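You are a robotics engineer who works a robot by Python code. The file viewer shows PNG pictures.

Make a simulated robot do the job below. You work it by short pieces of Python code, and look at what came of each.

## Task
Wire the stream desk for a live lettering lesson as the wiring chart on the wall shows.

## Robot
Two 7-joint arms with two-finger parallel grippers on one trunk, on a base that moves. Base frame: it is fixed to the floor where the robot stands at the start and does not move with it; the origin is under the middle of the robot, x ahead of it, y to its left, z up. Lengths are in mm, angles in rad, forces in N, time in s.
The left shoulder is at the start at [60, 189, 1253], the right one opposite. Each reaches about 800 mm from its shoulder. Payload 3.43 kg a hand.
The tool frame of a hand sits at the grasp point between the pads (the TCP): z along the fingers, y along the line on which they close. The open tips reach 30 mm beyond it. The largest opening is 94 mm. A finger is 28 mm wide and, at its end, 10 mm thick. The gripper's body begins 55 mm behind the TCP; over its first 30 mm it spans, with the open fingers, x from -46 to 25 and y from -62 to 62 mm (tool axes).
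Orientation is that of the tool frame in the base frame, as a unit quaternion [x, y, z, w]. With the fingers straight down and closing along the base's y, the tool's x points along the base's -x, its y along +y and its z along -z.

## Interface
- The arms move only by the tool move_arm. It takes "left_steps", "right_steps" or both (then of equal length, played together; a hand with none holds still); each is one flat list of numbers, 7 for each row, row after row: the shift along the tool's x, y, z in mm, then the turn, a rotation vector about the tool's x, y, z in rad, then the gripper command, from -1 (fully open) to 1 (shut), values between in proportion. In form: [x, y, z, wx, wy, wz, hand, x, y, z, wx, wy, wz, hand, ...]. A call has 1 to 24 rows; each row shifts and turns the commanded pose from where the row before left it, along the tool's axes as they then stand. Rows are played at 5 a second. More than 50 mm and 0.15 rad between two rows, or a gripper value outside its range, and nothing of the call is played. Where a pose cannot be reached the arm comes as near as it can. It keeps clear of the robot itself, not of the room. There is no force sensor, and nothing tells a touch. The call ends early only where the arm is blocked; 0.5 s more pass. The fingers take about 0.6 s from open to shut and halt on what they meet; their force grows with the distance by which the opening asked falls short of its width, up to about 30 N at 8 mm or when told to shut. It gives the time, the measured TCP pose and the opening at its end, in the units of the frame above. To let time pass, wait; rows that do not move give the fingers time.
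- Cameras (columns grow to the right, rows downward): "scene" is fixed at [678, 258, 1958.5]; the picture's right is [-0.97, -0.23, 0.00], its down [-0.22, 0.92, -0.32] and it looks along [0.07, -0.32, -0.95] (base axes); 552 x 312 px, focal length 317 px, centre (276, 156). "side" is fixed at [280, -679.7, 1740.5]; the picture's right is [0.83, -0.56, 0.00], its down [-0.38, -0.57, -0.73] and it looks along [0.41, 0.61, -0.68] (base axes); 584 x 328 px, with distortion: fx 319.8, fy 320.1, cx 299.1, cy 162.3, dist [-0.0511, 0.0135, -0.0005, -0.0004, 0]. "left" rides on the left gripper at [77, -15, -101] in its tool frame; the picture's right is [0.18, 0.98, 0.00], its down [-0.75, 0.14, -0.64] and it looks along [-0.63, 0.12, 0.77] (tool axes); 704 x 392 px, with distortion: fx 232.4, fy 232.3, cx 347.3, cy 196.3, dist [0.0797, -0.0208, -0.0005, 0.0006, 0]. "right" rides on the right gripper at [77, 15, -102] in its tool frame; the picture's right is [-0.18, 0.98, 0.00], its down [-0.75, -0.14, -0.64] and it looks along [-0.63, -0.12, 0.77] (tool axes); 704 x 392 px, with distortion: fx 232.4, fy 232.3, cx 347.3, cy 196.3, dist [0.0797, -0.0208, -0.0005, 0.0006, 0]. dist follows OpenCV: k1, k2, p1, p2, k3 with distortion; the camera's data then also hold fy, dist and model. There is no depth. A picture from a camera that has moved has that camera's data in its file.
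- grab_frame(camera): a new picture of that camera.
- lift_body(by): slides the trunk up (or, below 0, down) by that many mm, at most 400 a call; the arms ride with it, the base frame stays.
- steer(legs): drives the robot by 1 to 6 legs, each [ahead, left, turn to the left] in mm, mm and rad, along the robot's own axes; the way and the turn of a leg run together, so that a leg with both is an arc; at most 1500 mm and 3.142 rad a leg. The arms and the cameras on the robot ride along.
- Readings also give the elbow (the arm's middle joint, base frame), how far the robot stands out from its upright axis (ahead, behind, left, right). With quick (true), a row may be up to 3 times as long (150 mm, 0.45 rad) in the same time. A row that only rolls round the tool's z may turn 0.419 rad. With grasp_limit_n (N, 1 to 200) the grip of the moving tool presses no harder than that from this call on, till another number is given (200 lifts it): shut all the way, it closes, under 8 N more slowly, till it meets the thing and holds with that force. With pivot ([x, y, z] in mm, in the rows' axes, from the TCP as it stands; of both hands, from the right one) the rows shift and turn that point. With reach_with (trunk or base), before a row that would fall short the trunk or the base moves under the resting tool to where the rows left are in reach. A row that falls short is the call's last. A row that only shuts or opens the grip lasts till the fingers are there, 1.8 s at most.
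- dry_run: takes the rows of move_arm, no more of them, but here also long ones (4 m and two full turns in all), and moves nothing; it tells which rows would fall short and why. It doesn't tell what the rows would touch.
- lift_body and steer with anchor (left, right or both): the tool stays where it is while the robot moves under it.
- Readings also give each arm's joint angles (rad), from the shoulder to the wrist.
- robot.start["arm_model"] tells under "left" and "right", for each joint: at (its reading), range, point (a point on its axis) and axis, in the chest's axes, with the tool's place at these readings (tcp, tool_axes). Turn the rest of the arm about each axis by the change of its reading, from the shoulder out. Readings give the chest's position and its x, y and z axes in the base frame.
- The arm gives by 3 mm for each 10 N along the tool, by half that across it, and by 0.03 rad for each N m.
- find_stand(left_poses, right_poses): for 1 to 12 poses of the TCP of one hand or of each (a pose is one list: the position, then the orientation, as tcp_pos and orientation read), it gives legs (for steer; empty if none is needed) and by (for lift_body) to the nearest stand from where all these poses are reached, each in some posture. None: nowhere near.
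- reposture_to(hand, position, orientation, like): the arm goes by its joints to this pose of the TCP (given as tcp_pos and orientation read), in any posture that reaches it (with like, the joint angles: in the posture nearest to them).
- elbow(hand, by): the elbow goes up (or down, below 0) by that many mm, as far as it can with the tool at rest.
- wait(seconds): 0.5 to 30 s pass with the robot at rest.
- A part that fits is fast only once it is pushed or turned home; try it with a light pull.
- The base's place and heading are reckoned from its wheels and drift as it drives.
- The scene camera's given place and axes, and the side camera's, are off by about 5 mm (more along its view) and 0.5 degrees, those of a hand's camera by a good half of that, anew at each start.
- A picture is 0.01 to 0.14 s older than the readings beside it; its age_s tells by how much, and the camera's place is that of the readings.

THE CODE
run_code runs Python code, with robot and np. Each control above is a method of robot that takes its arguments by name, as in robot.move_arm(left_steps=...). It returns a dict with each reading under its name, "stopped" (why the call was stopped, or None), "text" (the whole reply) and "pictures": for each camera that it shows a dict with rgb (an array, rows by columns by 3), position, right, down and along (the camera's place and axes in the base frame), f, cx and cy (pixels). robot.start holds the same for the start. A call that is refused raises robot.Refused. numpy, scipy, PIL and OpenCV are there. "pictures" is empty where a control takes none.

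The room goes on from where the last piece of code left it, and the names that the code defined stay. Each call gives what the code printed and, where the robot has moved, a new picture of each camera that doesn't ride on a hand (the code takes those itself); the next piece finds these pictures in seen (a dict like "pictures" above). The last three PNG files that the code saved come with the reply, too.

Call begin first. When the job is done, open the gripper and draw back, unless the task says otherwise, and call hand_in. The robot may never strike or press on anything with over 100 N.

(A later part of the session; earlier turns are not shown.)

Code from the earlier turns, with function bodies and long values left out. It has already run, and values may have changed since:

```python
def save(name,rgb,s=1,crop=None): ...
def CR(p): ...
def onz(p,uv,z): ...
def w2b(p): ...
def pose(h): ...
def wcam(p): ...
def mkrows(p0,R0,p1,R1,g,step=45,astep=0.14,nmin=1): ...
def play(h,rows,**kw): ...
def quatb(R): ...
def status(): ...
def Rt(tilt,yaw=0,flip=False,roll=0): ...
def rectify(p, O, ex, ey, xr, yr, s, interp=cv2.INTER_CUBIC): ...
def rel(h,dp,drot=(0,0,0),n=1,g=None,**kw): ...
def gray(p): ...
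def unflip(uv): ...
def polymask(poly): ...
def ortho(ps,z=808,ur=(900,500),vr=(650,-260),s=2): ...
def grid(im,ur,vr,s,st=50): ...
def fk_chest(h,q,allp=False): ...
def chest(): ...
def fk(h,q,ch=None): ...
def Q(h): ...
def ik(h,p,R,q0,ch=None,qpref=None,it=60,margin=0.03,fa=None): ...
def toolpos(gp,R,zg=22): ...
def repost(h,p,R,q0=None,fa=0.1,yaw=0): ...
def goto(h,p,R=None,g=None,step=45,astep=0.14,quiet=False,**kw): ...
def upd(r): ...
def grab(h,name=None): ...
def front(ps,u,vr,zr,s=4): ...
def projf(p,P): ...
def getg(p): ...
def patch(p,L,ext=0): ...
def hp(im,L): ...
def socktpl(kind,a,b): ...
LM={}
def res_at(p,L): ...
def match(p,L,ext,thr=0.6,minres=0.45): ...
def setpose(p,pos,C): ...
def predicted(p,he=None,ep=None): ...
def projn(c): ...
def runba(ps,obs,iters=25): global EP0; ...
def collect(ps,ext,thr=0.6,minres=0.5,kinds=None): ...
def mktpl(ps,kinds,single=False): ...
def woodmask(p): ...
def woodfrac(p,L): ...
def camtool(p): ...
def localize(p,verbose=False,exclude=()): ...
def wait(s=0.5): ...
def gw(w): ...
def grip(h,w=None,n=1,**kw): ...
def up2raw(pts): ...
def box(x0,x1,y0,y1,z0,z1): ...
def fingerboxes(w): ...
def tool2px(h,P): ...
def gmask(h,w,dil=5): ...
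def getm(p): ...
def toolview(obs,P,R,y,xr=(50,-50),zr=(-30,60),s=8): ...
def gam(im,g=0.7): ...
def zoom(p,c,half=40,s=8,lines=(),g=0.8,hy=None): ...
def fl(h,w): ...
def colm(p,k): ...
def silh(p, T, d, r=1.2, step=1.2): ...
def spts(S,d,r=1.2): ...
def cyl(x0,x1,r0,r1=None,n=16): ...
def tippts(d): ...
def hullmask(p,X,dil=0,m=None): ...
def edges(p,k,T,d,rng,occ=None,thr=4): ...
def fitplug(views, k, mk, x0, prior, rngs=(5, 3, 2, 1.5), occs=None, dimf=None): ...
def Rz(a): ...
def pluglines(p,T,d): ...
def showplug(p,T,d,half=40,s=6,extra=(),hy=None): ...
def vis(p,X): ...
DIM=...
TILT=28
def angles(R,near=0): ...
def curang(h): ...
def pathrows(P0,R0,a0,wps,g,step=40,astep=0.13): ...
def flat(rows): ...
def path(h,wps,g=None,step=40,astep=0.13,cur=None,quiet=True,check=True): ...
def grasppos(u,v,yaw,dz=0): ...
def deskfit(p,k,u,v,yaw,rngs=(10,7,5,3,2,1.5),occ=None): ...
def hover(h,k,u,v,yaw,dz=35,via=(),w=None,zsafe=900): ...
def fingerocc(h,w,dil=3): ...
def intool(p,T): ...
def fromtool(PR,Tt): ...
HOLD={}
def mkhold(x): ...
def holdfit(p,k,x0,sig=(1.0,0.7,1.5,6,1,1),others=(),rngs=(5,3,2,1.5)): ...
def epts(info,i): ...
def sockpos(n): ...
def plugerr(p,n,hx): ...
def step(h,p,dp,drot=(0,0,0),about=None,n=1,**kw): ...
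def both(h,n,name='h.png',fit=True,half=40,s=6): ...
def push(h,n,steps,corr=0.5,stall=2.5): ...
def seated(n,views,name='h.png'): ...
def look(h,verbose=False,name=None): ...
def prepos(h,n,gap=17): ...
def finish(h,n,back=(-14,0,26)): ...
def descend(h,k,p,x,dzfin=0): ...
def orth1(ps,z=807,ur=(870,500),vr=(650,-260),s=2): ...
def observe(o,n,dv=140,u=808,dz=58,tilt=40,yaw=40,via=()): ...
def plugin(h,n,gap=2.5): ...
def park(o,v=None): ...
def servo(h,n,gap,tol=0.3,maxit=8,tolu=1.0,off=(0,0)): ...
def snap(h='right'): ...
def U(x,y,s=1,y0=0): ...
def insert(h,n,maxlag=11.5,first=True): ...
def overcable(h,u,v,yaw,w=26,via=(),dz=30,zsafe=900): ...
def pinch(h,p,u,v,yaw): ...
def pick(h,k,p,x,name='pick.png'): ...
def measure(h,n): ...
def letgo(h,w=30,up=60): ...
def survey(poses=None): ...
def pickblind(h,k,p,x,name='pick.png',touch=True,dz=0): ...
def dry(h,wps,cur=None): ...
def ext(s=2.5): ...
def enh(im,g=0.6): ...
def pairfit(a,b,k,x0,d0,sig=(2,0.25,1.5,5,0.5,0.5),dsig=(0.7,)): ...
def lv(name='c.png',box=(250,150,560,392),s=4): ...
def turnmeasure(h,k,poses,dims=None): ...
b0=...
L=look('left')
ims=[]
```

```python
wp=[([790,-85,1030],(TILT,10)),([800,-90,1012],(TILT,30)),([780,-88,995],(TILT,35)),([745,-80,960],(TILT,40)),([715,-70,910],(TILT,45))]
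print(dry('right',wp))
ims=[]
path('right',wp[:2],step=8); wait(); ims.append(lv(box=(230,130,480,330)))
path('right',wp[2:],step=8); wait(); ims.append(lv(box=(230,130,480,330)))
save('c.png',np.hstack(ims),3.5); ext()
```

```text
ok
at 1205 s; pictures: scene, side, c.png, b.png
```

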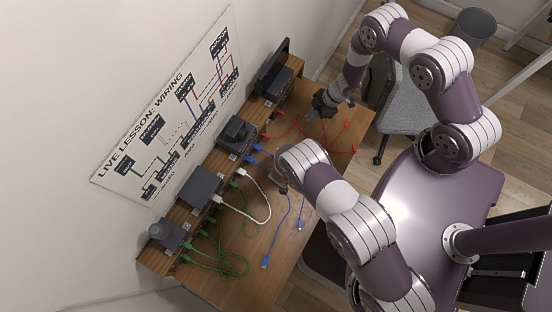

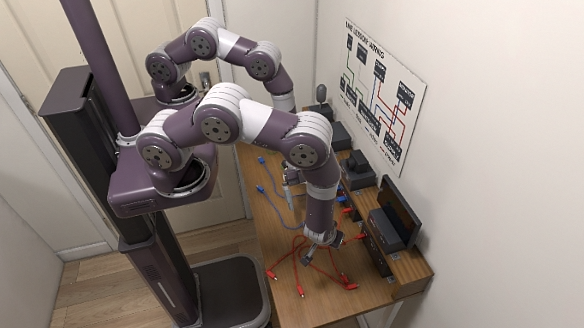

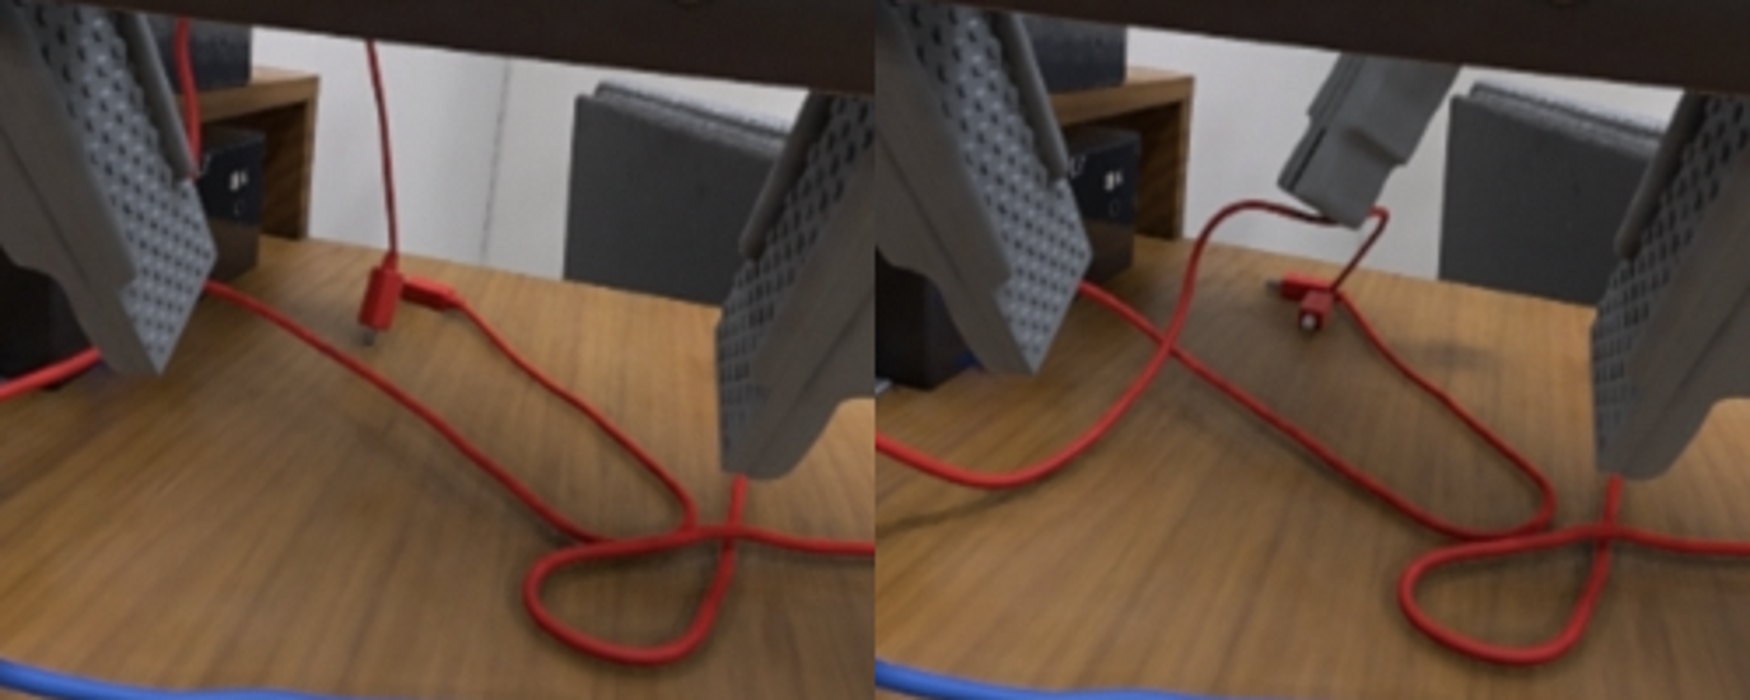

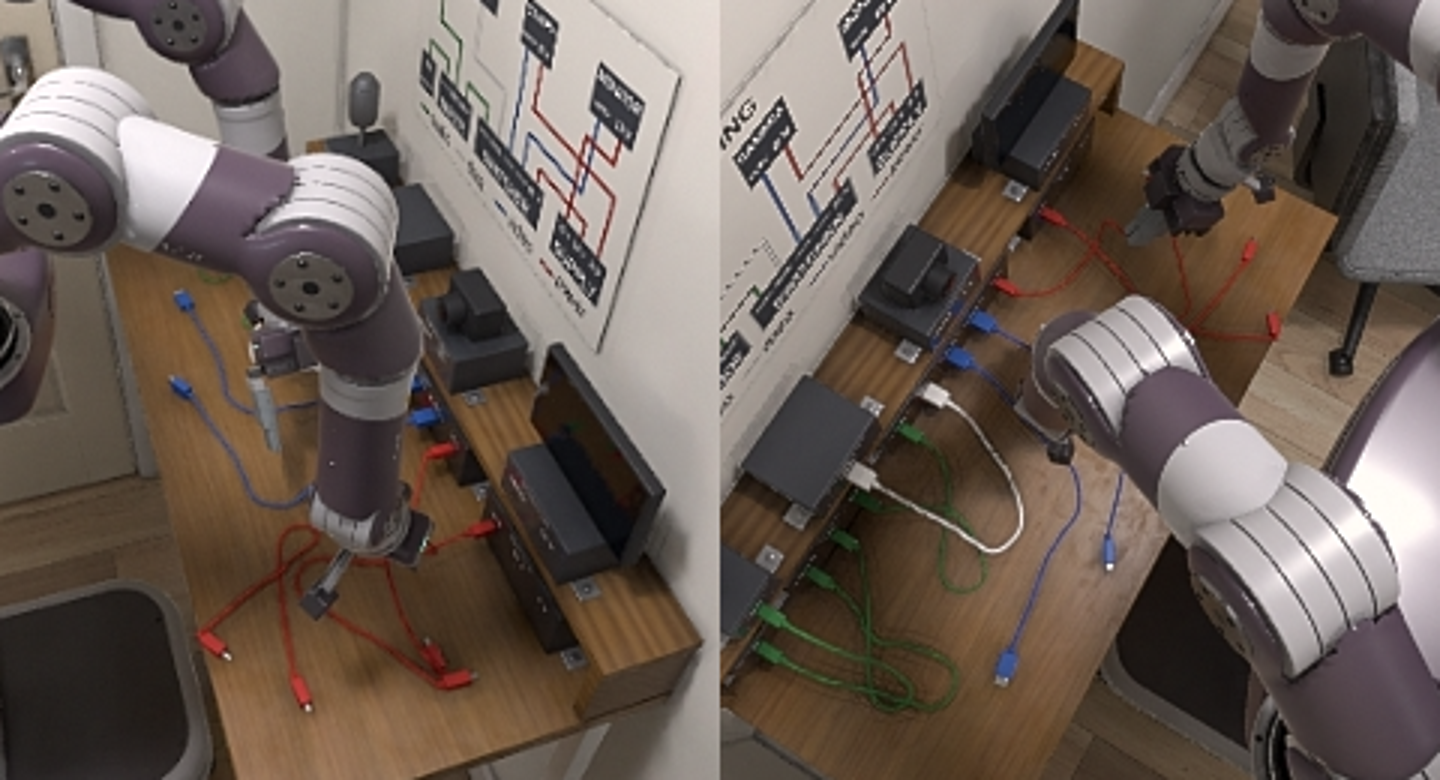

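```python
ims=[]
path('right',[([740,-75,970],(TILT,35)),([770,-90,1030],(TILT,10)),([795,-105,1028],(TILT,-35))],step=8); wait(1.0); ims.append(lv(box=(230,130,480,330)))
path('right',[([795,-105,1008],(TILT,-35)),([750,-95,980],(TILT,-35)),([710,-85,958],(TILT,-30))],step=7); wait(); ims.append(lv(box=(230,130,480,330)))
save('c.png',np.hstack(ims),3.5); ext()
```

```text
at 1217 s; pictures: scene, side, c.png, b.png
```

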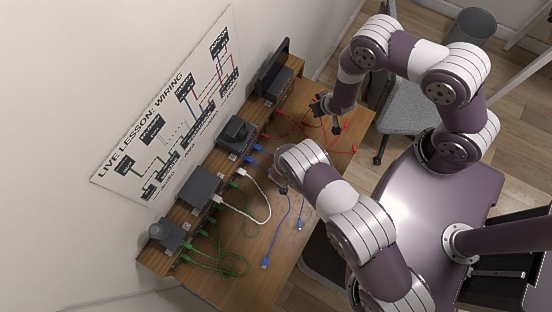

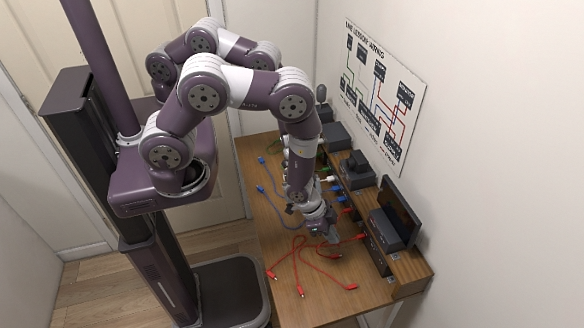

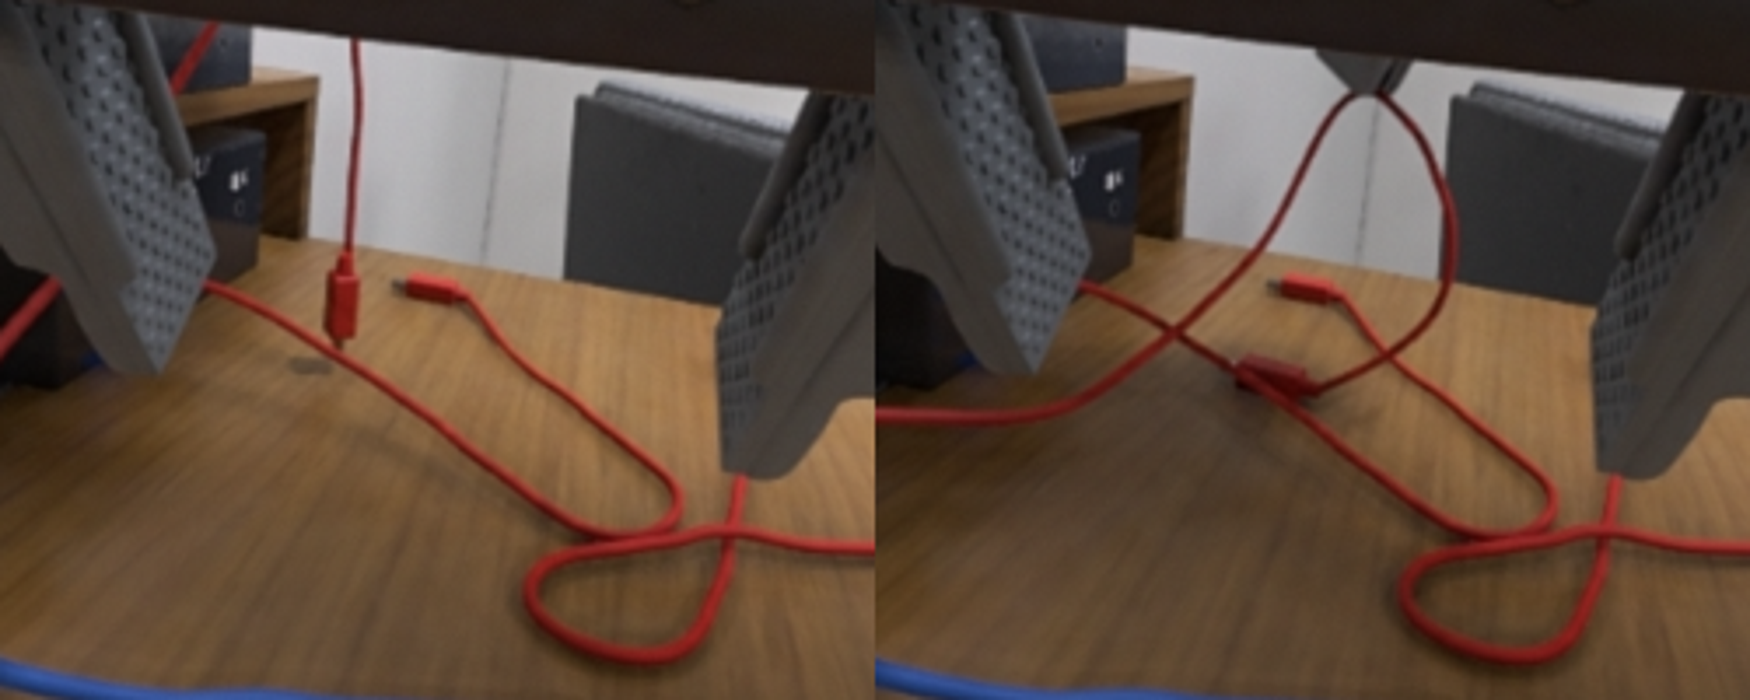

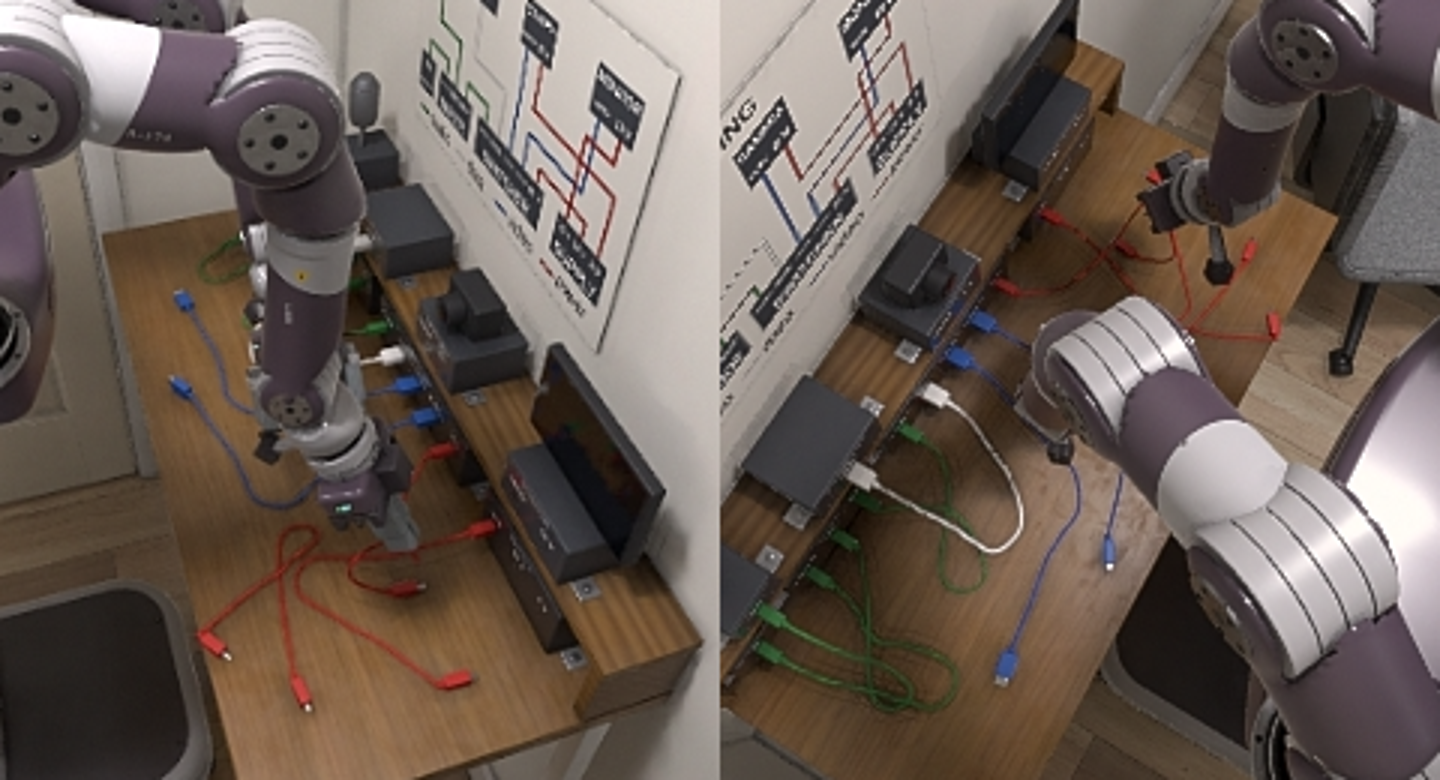

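```python
ims=[]
path('right',[([700,-60,925],(TILT,5)),([690,-40,885],(TILT,45))],step=7); wait(); ims.append(lv(box=(230,130,480,330)))
path('right',[([688,-35,865],(TILT,55))],step=7); grip('right',20); wait(); path('right',[([675,-50,960],(TILT,40))],step=12); wait(); ims.append(lv(box=(230,130,480,330)))
save('c.png',np.hstack(ims),3.5); ext()
```

```text
at 1226 s; pictures: scene, side, c.png, b.png
```

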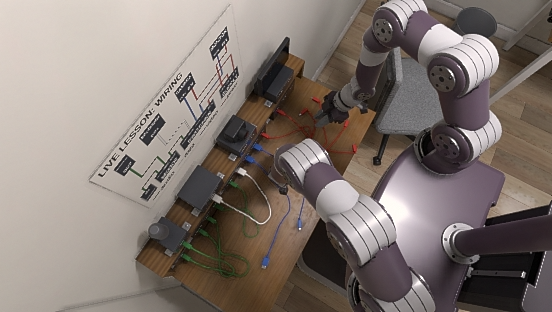

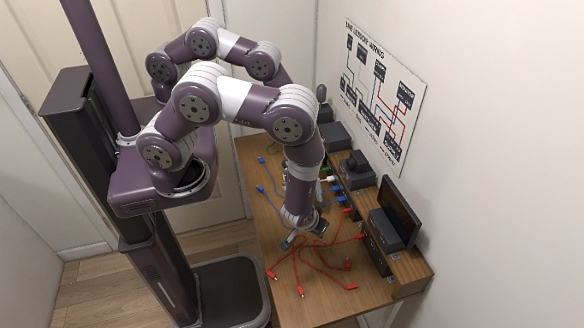

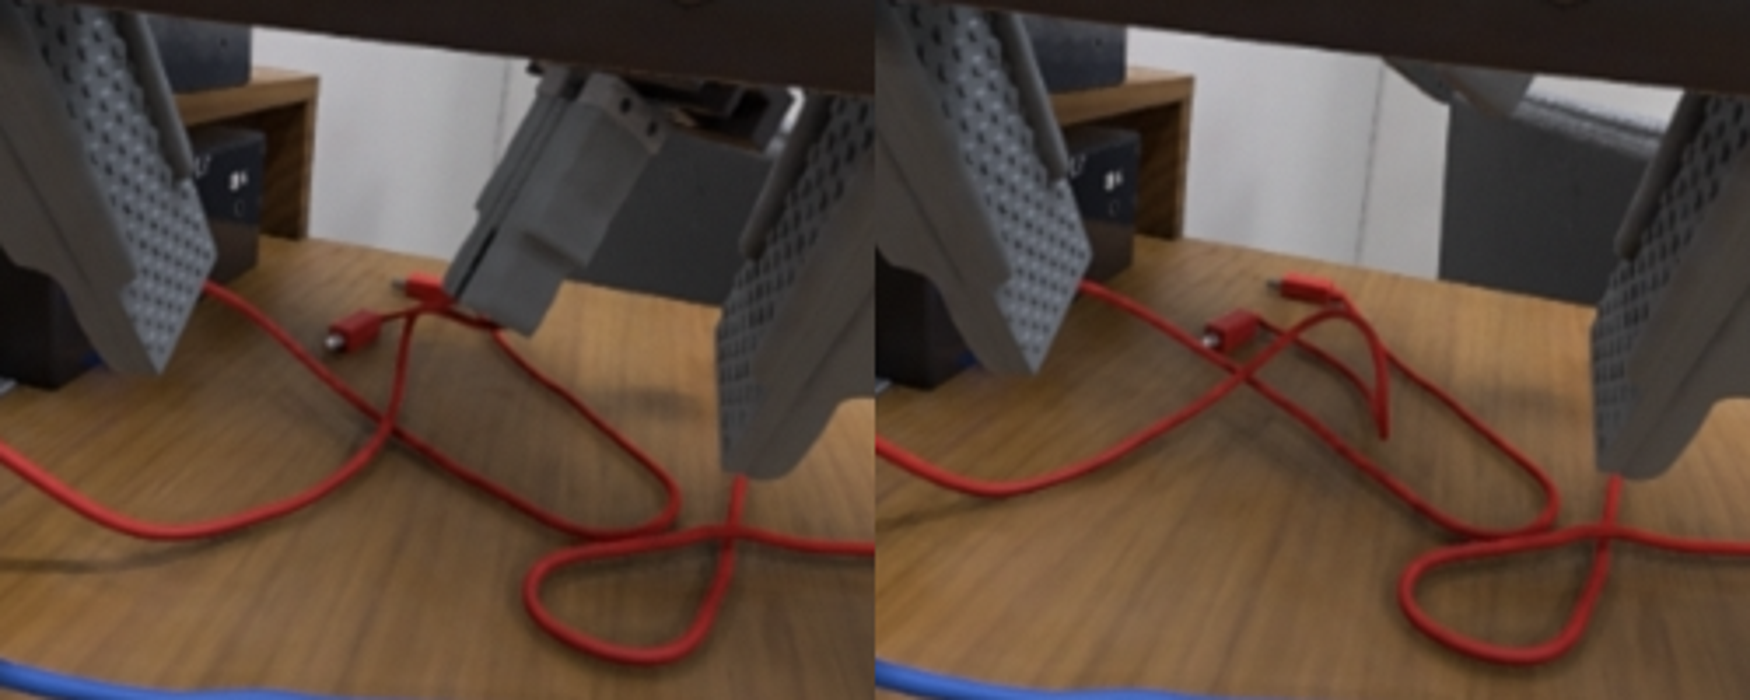

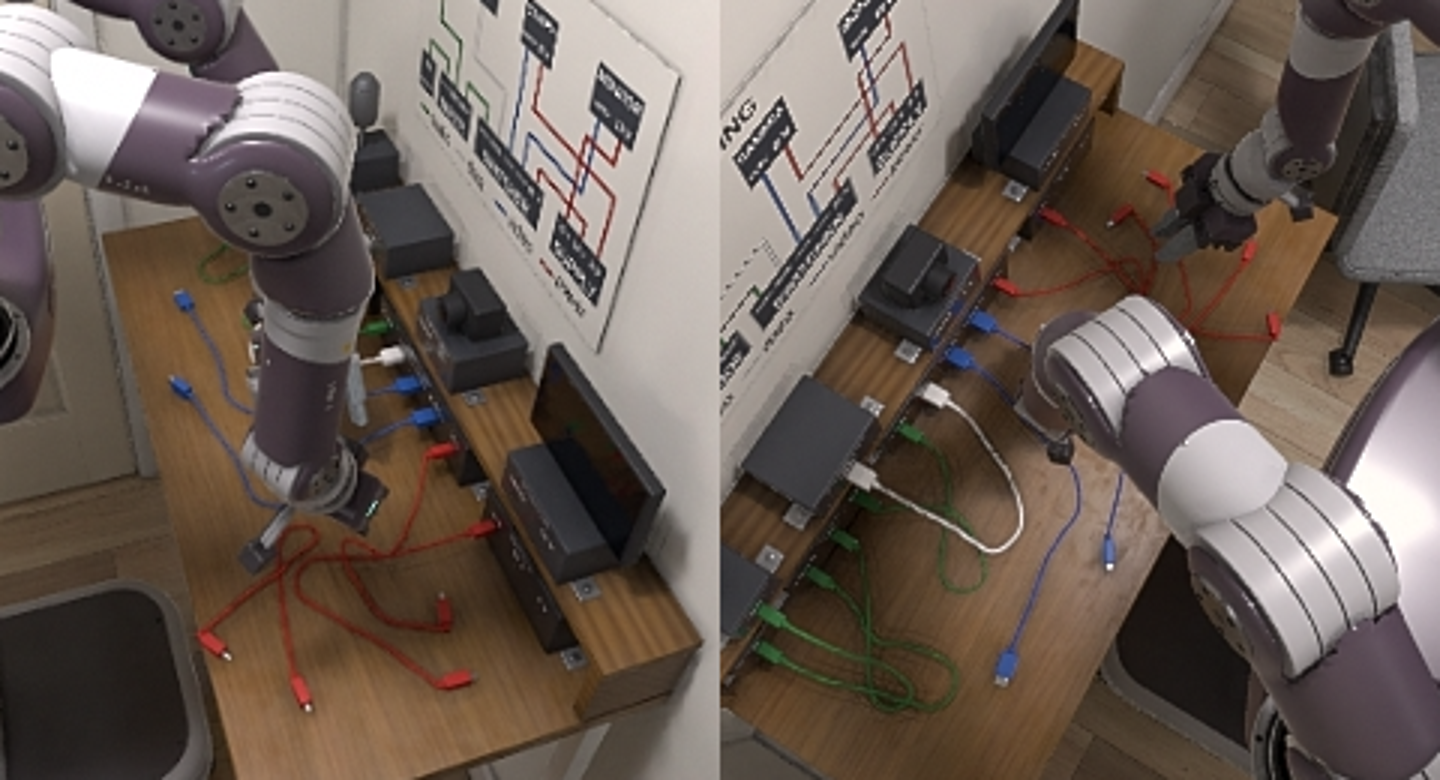

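```python
L=look('left'); im=L['rgb']
A=grab('scene'); print(onz(A,np.array([170+(1116-720)/3,40+219/3]),809),onz(A,np.array([170+(1131-720)/3,40+207/3]),809))
path('left',[([720,160,960],(38,-60))])
p,x=hover('right','p',777,-98,68,zsafe=915)
```

```text
[ 773.24 -104.57  809.  ] [ 764.45 -130.46  809.  ]
right [ 766.25 -127.65  870.  ] [27.9  68.07 -0.1 ] w 30.8 q [ 0.54  1.49  0.12  1.2  -2.22 -0.62  0.58] t 1229.3
desk fit [774.05 -98.64  72.82 808.58] [69] 0.28 [0.13 0.23 0.33 0.15]
at 1230 s; pictures: scene, side, h.png
```

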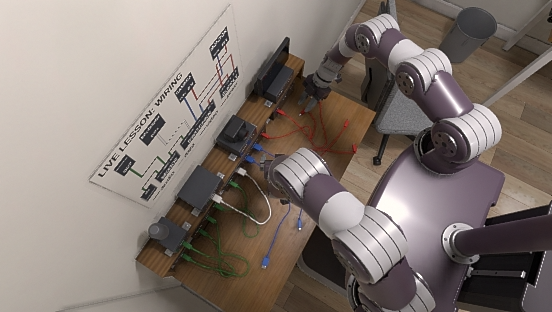

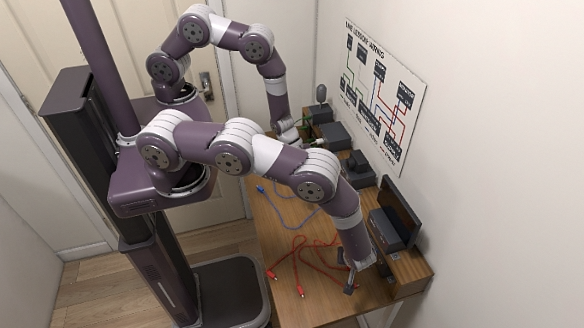

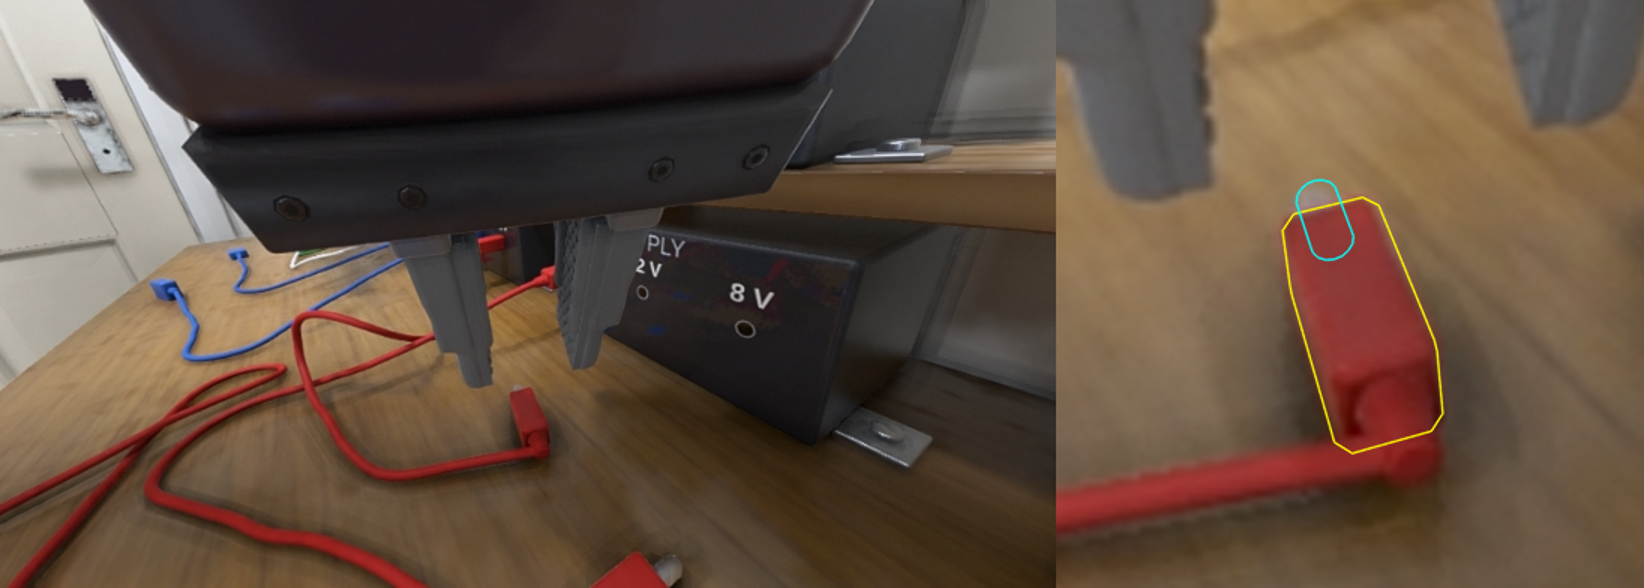

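```python
BACK=30.5
pick('right','p',p,x)
P=pose('right')[0]
path('right',[(P+[0,0,42],(TILT,70)),([772,-118,880],(TILT,12))],step=12,quiet=False); wait()
observe('left','SU_12',dv=135,dz=64,u=800,via=[([740,120,960],(40,-40))])
X=turnmeasure('right','p',[([780,-115,880],12),([775,-120,884],28)]); ext()
```

```text
desk fit [774.26 -98.19  71.41 808.59] [63] 0.19 [0.14 0.33 0.29 0.15]
to go (along, left, up) [ 1.6  -0.36 -3.64]
reading vs touch 0.7
desk fit [772.9  -99.85  72.71 808.59] [65] 0.22 [0.14 0.33 0.3  0.15]
left over [-1.7  -0.12  1.  ] yaw 0.7
reading vs touch -0.7
desk fit [772.42 -99.5   72.85 808.57] [64] 0.23 [0.14 0.33 0.3  0.15]
left over [-1.38 -0.15  1.  ] yaw 0.2
closed 10.8 hold [ 29.01   0.85 -25.16   0.     0.     0.  ]
right [ 772.42 -119.48  880.2 ] [27.8  11.96 -0.15] w 10.8 q [ 0.43  1.11  0.66  1.26 -0.77 -0.41  0.15] t 1238.6
left [799.79  33.92 907.  ] [ 39.98 -39.83   0.12] w 0.1 q [-0.66  1.24  0.62  0.85 -0.1  -0.27  0.06] t 1241.0
loc 4 10 [0.69 0.19 0.46] [0.06 0.07 0.15]
[ 26.42   0.84 -24.65  -2.81   0.01   0.01  12.32] [7, 16] 0.11 [0.19 0.25 0.16 0.9  0.5  0.5  0.23]
loc 5 10 [0.35 0.26 0.35] [0.06 0.07 0.15]
[ 27.65   0.85 -24.98  -0.09   0.01   0.    12.02] [5, 25] 0.07 [0.18 0.24 0.17 1.19 0.49 0.5  0.2 ]
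at 1244 s; pictures: scene, side, pick.png, z.png, b.png
```

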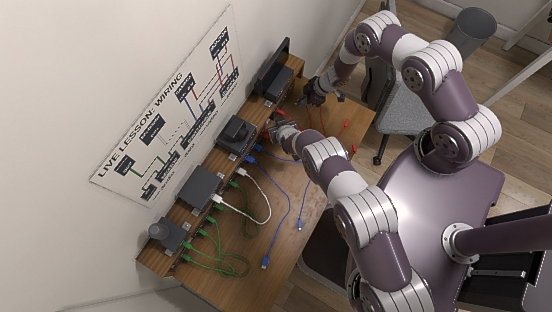

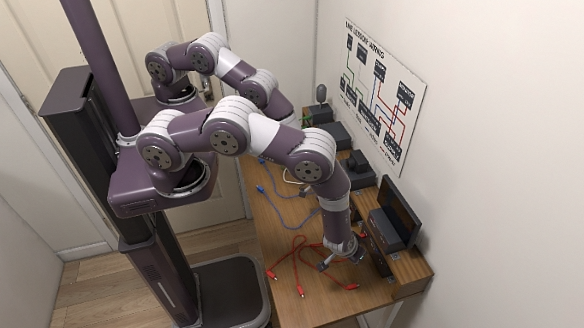

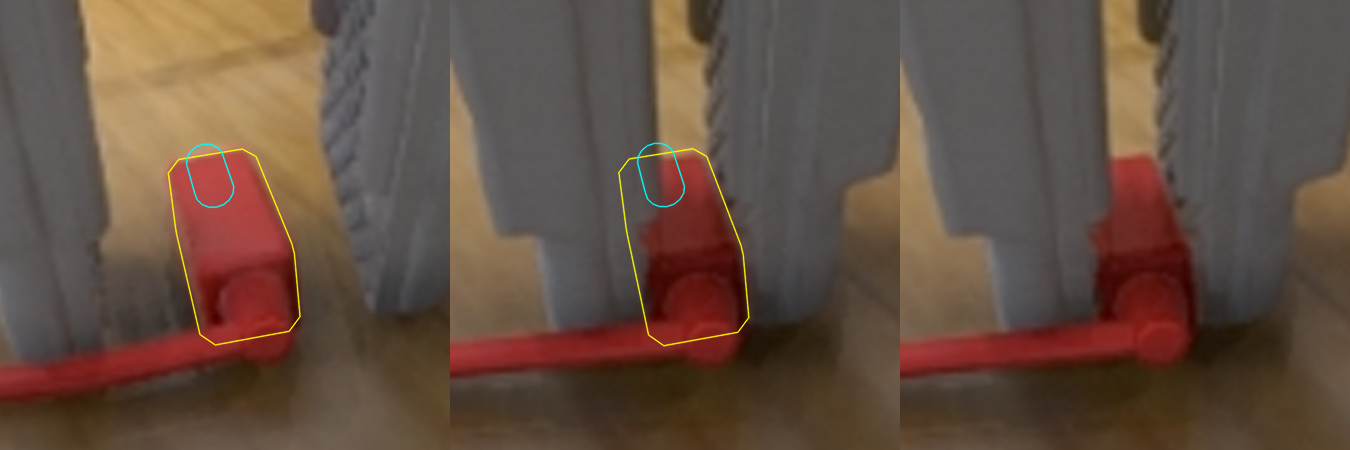

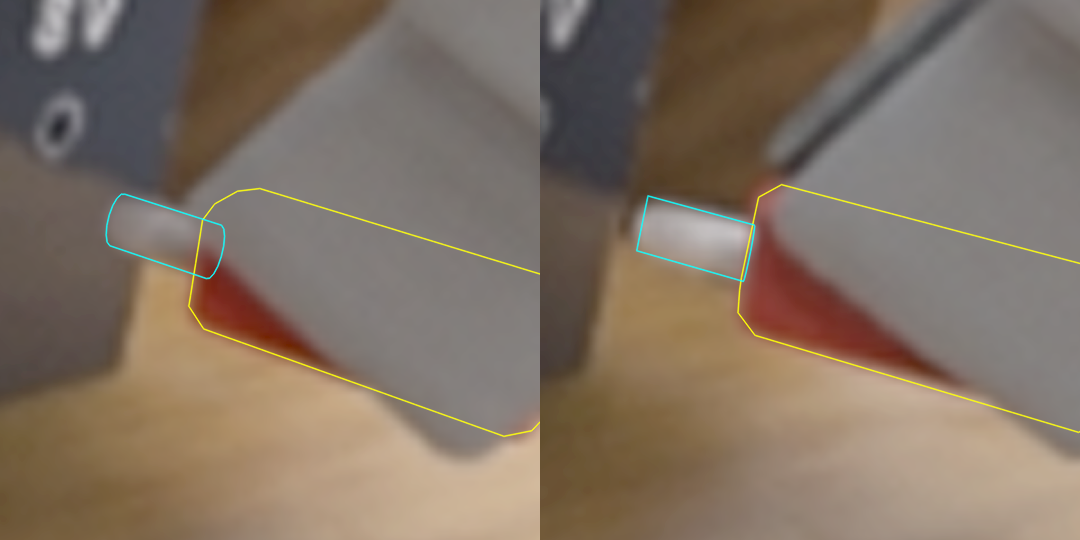

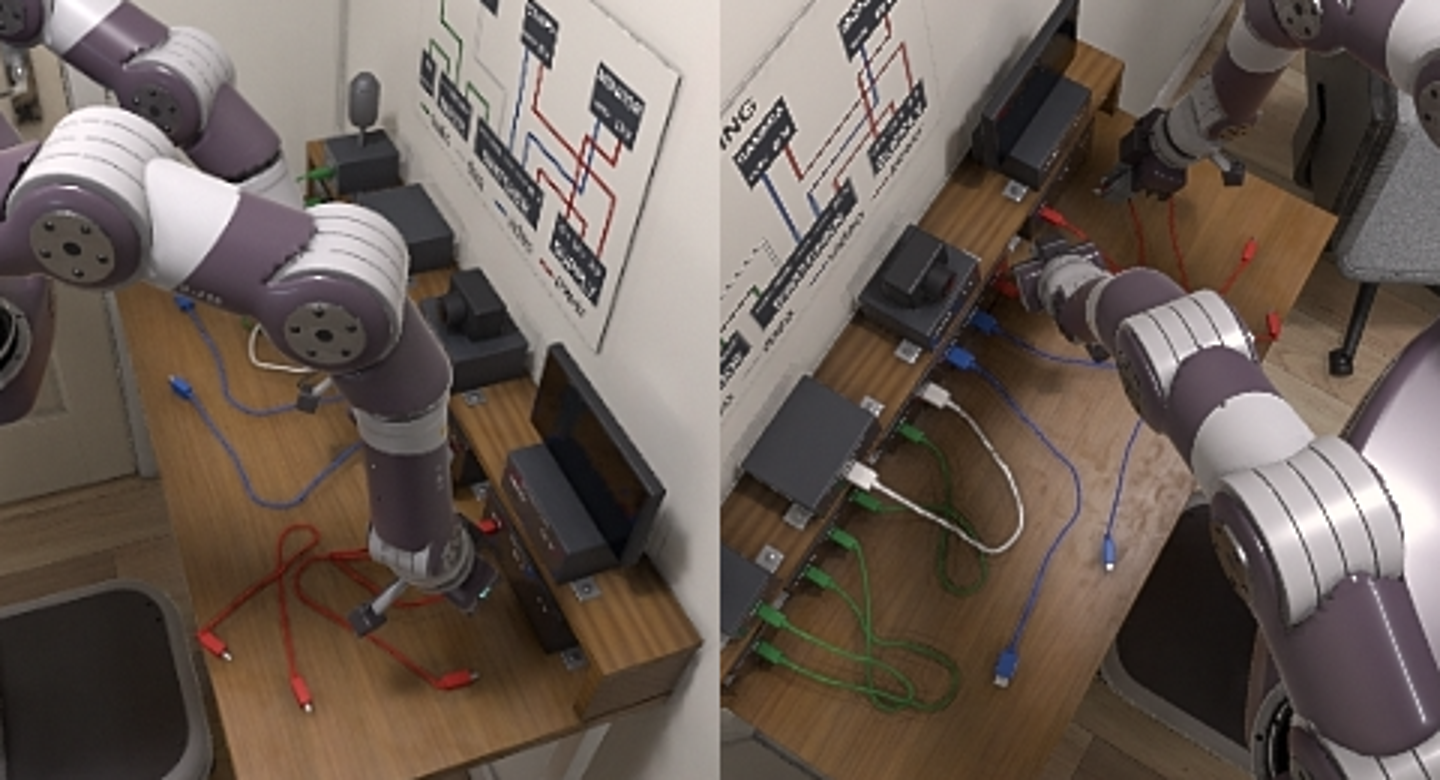

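```python
HOLD['right']=np.array([27.4,0.85,-24.87,-1.8,0,0])
pp=prepos('right','SU_12')
path('right',[([785,-105,876],(TILT,0)),(pp,(TILT,0))],step=12); wait()
p,e=servo('right','SU_12',4,maxit=6); print(p['ob']); print([ (k,np.round(L['X'][1:]).tolist()) for k,L in LM.items() if L['X'][1]<100])
hx,a,b=both('right','SU_12',fit=False)
T=fromtool(camtool(a),mkhold(HOLD['right'])); c=projf(b,(T[0]+T[1][:,0]*5)[None])[0]
save('z.png',enh(np.hstack([zoom(b,c,24,14,pluglines(b,T,DIM['p'])),zoom(b,c,24,14)]),0.7)); save('r.png',np.hstack([a['rgb'][::-1,::-1],b['rgb'][::-1,::-1]]),1.2)
```

```text
servo 6 [-3.87  0.26  0.32] rot [0.14 0.24 0.1 ] loc 3 sd [0.15 0.12 0.29]
['SW_12_l', 'SU_19_l', 'SU_8']
[('SW_12', [67.0, 844.0]), ('SW_12_l', [67.0, 859.0]), ('SU_19', [-48.0, 844.0]), ('SU_19_l', [-48.0, 859.0]), ('SU_12', [-103.0, 844.0]), ('SU_12_l', [-103.0, 859.0]), ('SU_8', [-158.0, 844.0]), ('SU_8_l', [-158.0, 859.0]), ('MON_VID', [-71.0, 929.0]), ('MON_VID_l', [-71.0, 944.0]), ('MON_19', [-134.0, 929.0]), ('MON_19_l', [-135.0, 944.0]), ('tSUa', [-87.0, 872.0]), ('tSUb', [-112.0, 872.0]), ('tMONa', [-86.0, 959.0]), ('tMONb', [-116.0, 959.0])]
tip err (array([-3.87,  0.26,  0.32]), array([0.14, 0.24, 0.1 ])) loc 3 8
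at 1252 s; pictures: scene, side, h.png, z.png, r.png
```

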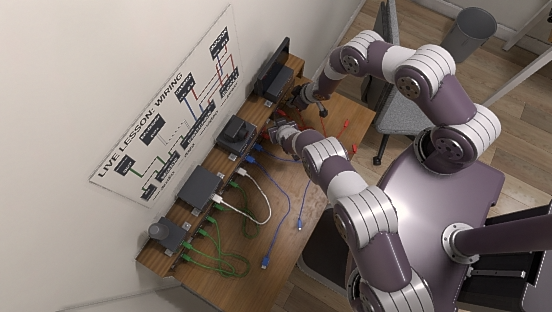

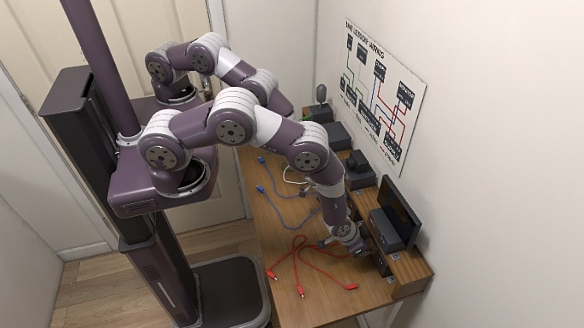

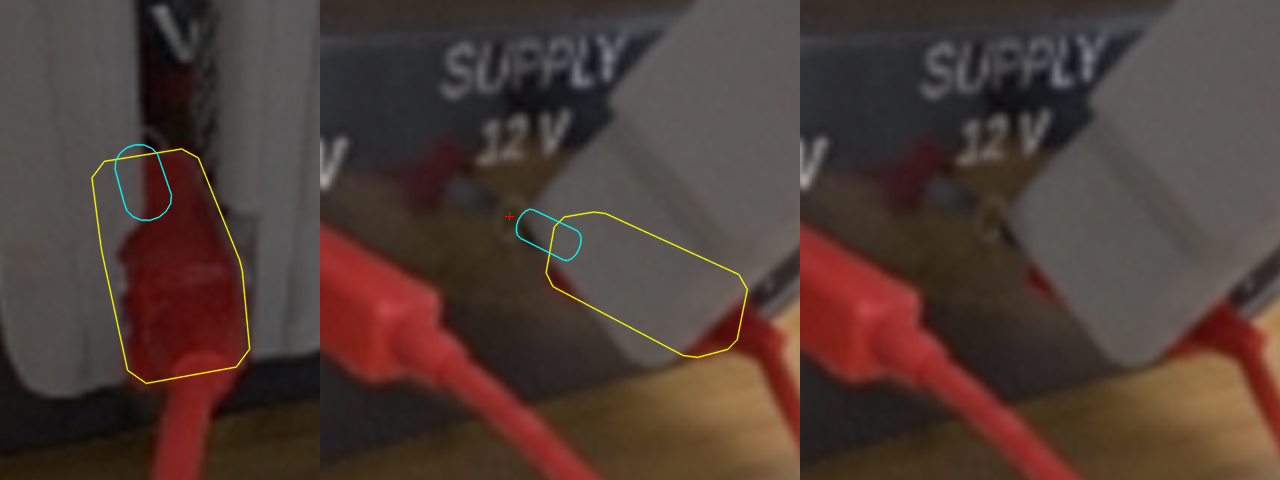

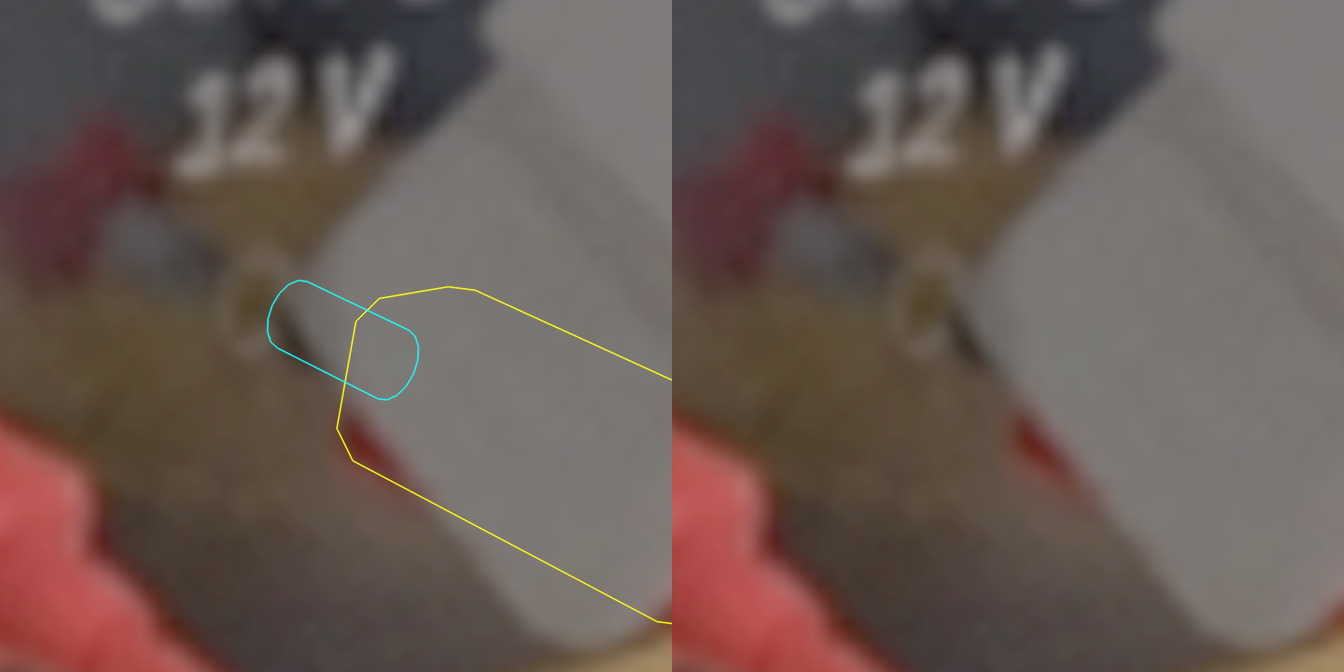

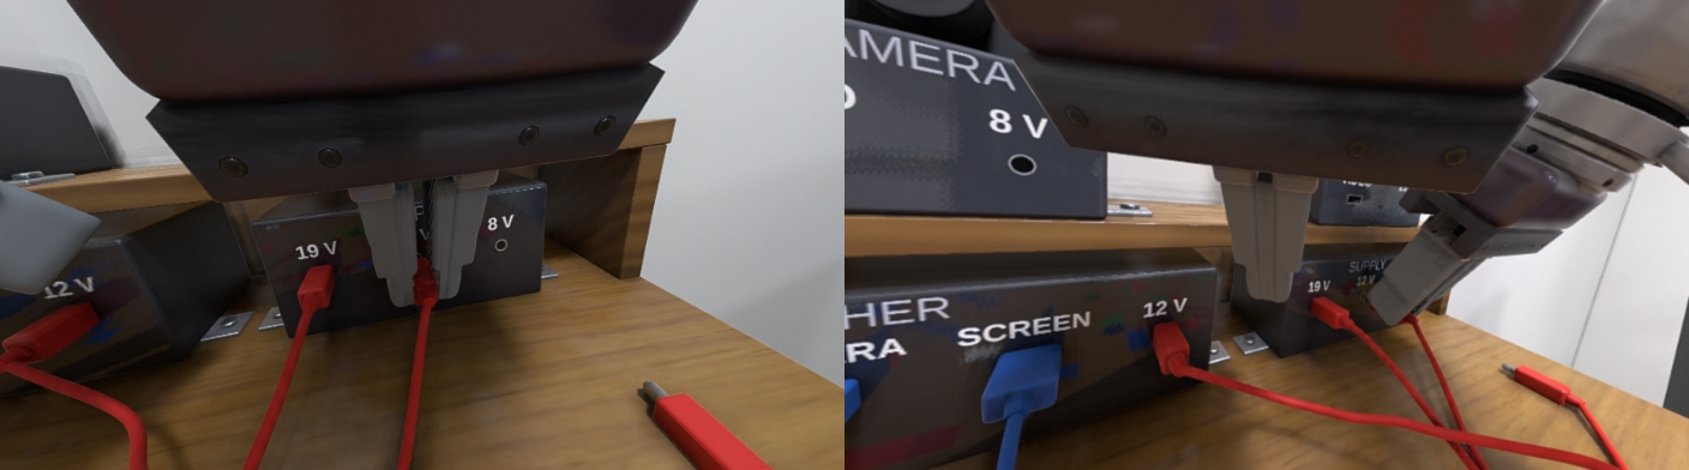

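```python
path('left',[([790,45,920],(40,-40))]); wait()
plugin('right','SU_12')
```

```text
servo 4 [-2.02  0.1   0.27] rot [0.12 0.27 0.09] loc 3 sd [0.15 0.12 0.29]
 push lag 0.8 tip [-0.36  0.    0.19] rot [ 0.02  0.31 -0.12] loc 3 w 10.7
 push lag 1.7 tip [ 1.32 -0.04  0.2 ] rot [ 0.26  0.09 -0.23] loc 3 w 10.7
 push lag 2.5 tip [ 2.98 -0.04  0.15] rot [ 0.27  0.4  -0.38] loc 3 w 10.7
 push lag 4.3 tip [ 3.65 -0.05  0.19] rot [ 0.29  0.57 -0.27] loc 3 w 10.7
 push lag 5.7 tip [ 4.79 -0.06  0.16] rot [ 0.32  0.67 -0.32] loc 3 w 10.7
 push lag 4.8 tip [ 8.22 -0.07  0.13] rot [ 0.32  0.42 -0.29] loc 3 w 10.7
 push lag 5.6 tip [ 8.92 -0.05  0.1 ] rot [ 0.3   0.5  -0.28] loc 3 w 10.7
 push lag 7.0 tip [ 8.94 -0.06  0.09] rot [ 0.26  0.65 -0.36] loc 3 w 10.7
 push lag 8.6 tip [ 8.91 -0.06  0.07] rot [ 0.26  0.84 -0.32] loc 3 w 10.7
home True
pull [ 8.87 -0.05  0.2 ] [ 0.18  0.02 -0.43] moved -0.04
open (array([9.56, 1.61, 0.5 ]), array([0.24, 0.2 , 0.05]))
SU_12 shoulder offset [-0.5   0.06  0.22] rot [-1.05 -0.14 -0.41] [64, 50] 0.14 [0.18 0.09 0.14]
at 1272 s; pictures: scene, side, h.png
```

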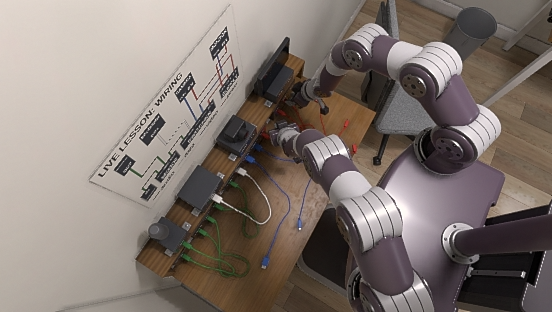

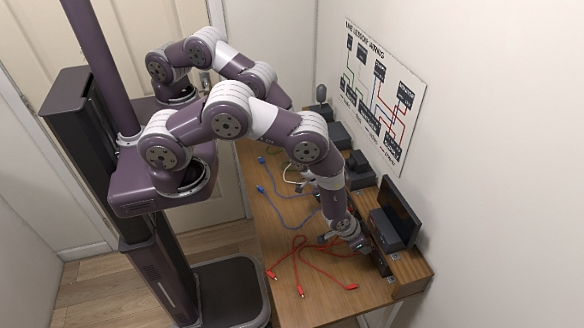

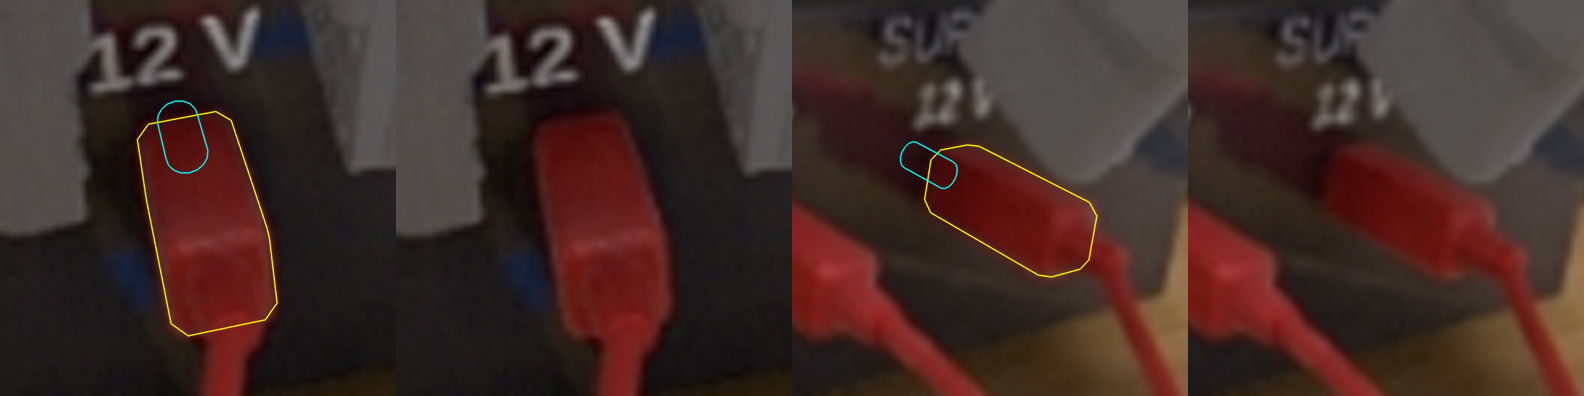

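```python
path('left',[([730,130,990],(40,-35)),([700,400,1020],(35,-30)),([700,560,1000],(35,-15))])
P=pose('right')[0]
A=grab('side'); print(onz(A,np.array([200+305/3,60+702/3]),809),onz(A,np.array([200+297/3,60+677/3]),809))
BACK=32.
p,x=hover('right','p',600,-157,-85,via=[(P+[-40,0,50],(TILT,0))],zsafe=920)
```

```text
[ 596.91 -164.8   809.  ] [ 596.83 -137.52  809.  ]
right [ 598.43 -125.53  870.2 ] [ 27.8  -84.81  -0.07] w 30.0 q [ 0.16  0.97  0.97  1.43  0.97 -0.58  0.41] t 1279.8
desk fit [ 598.65 -167.1   -86.79  808.61] [64] 0.35 [0.16 0.26 0.44 0.15]
at 1280 s; pictures: scene, side, h.png
```

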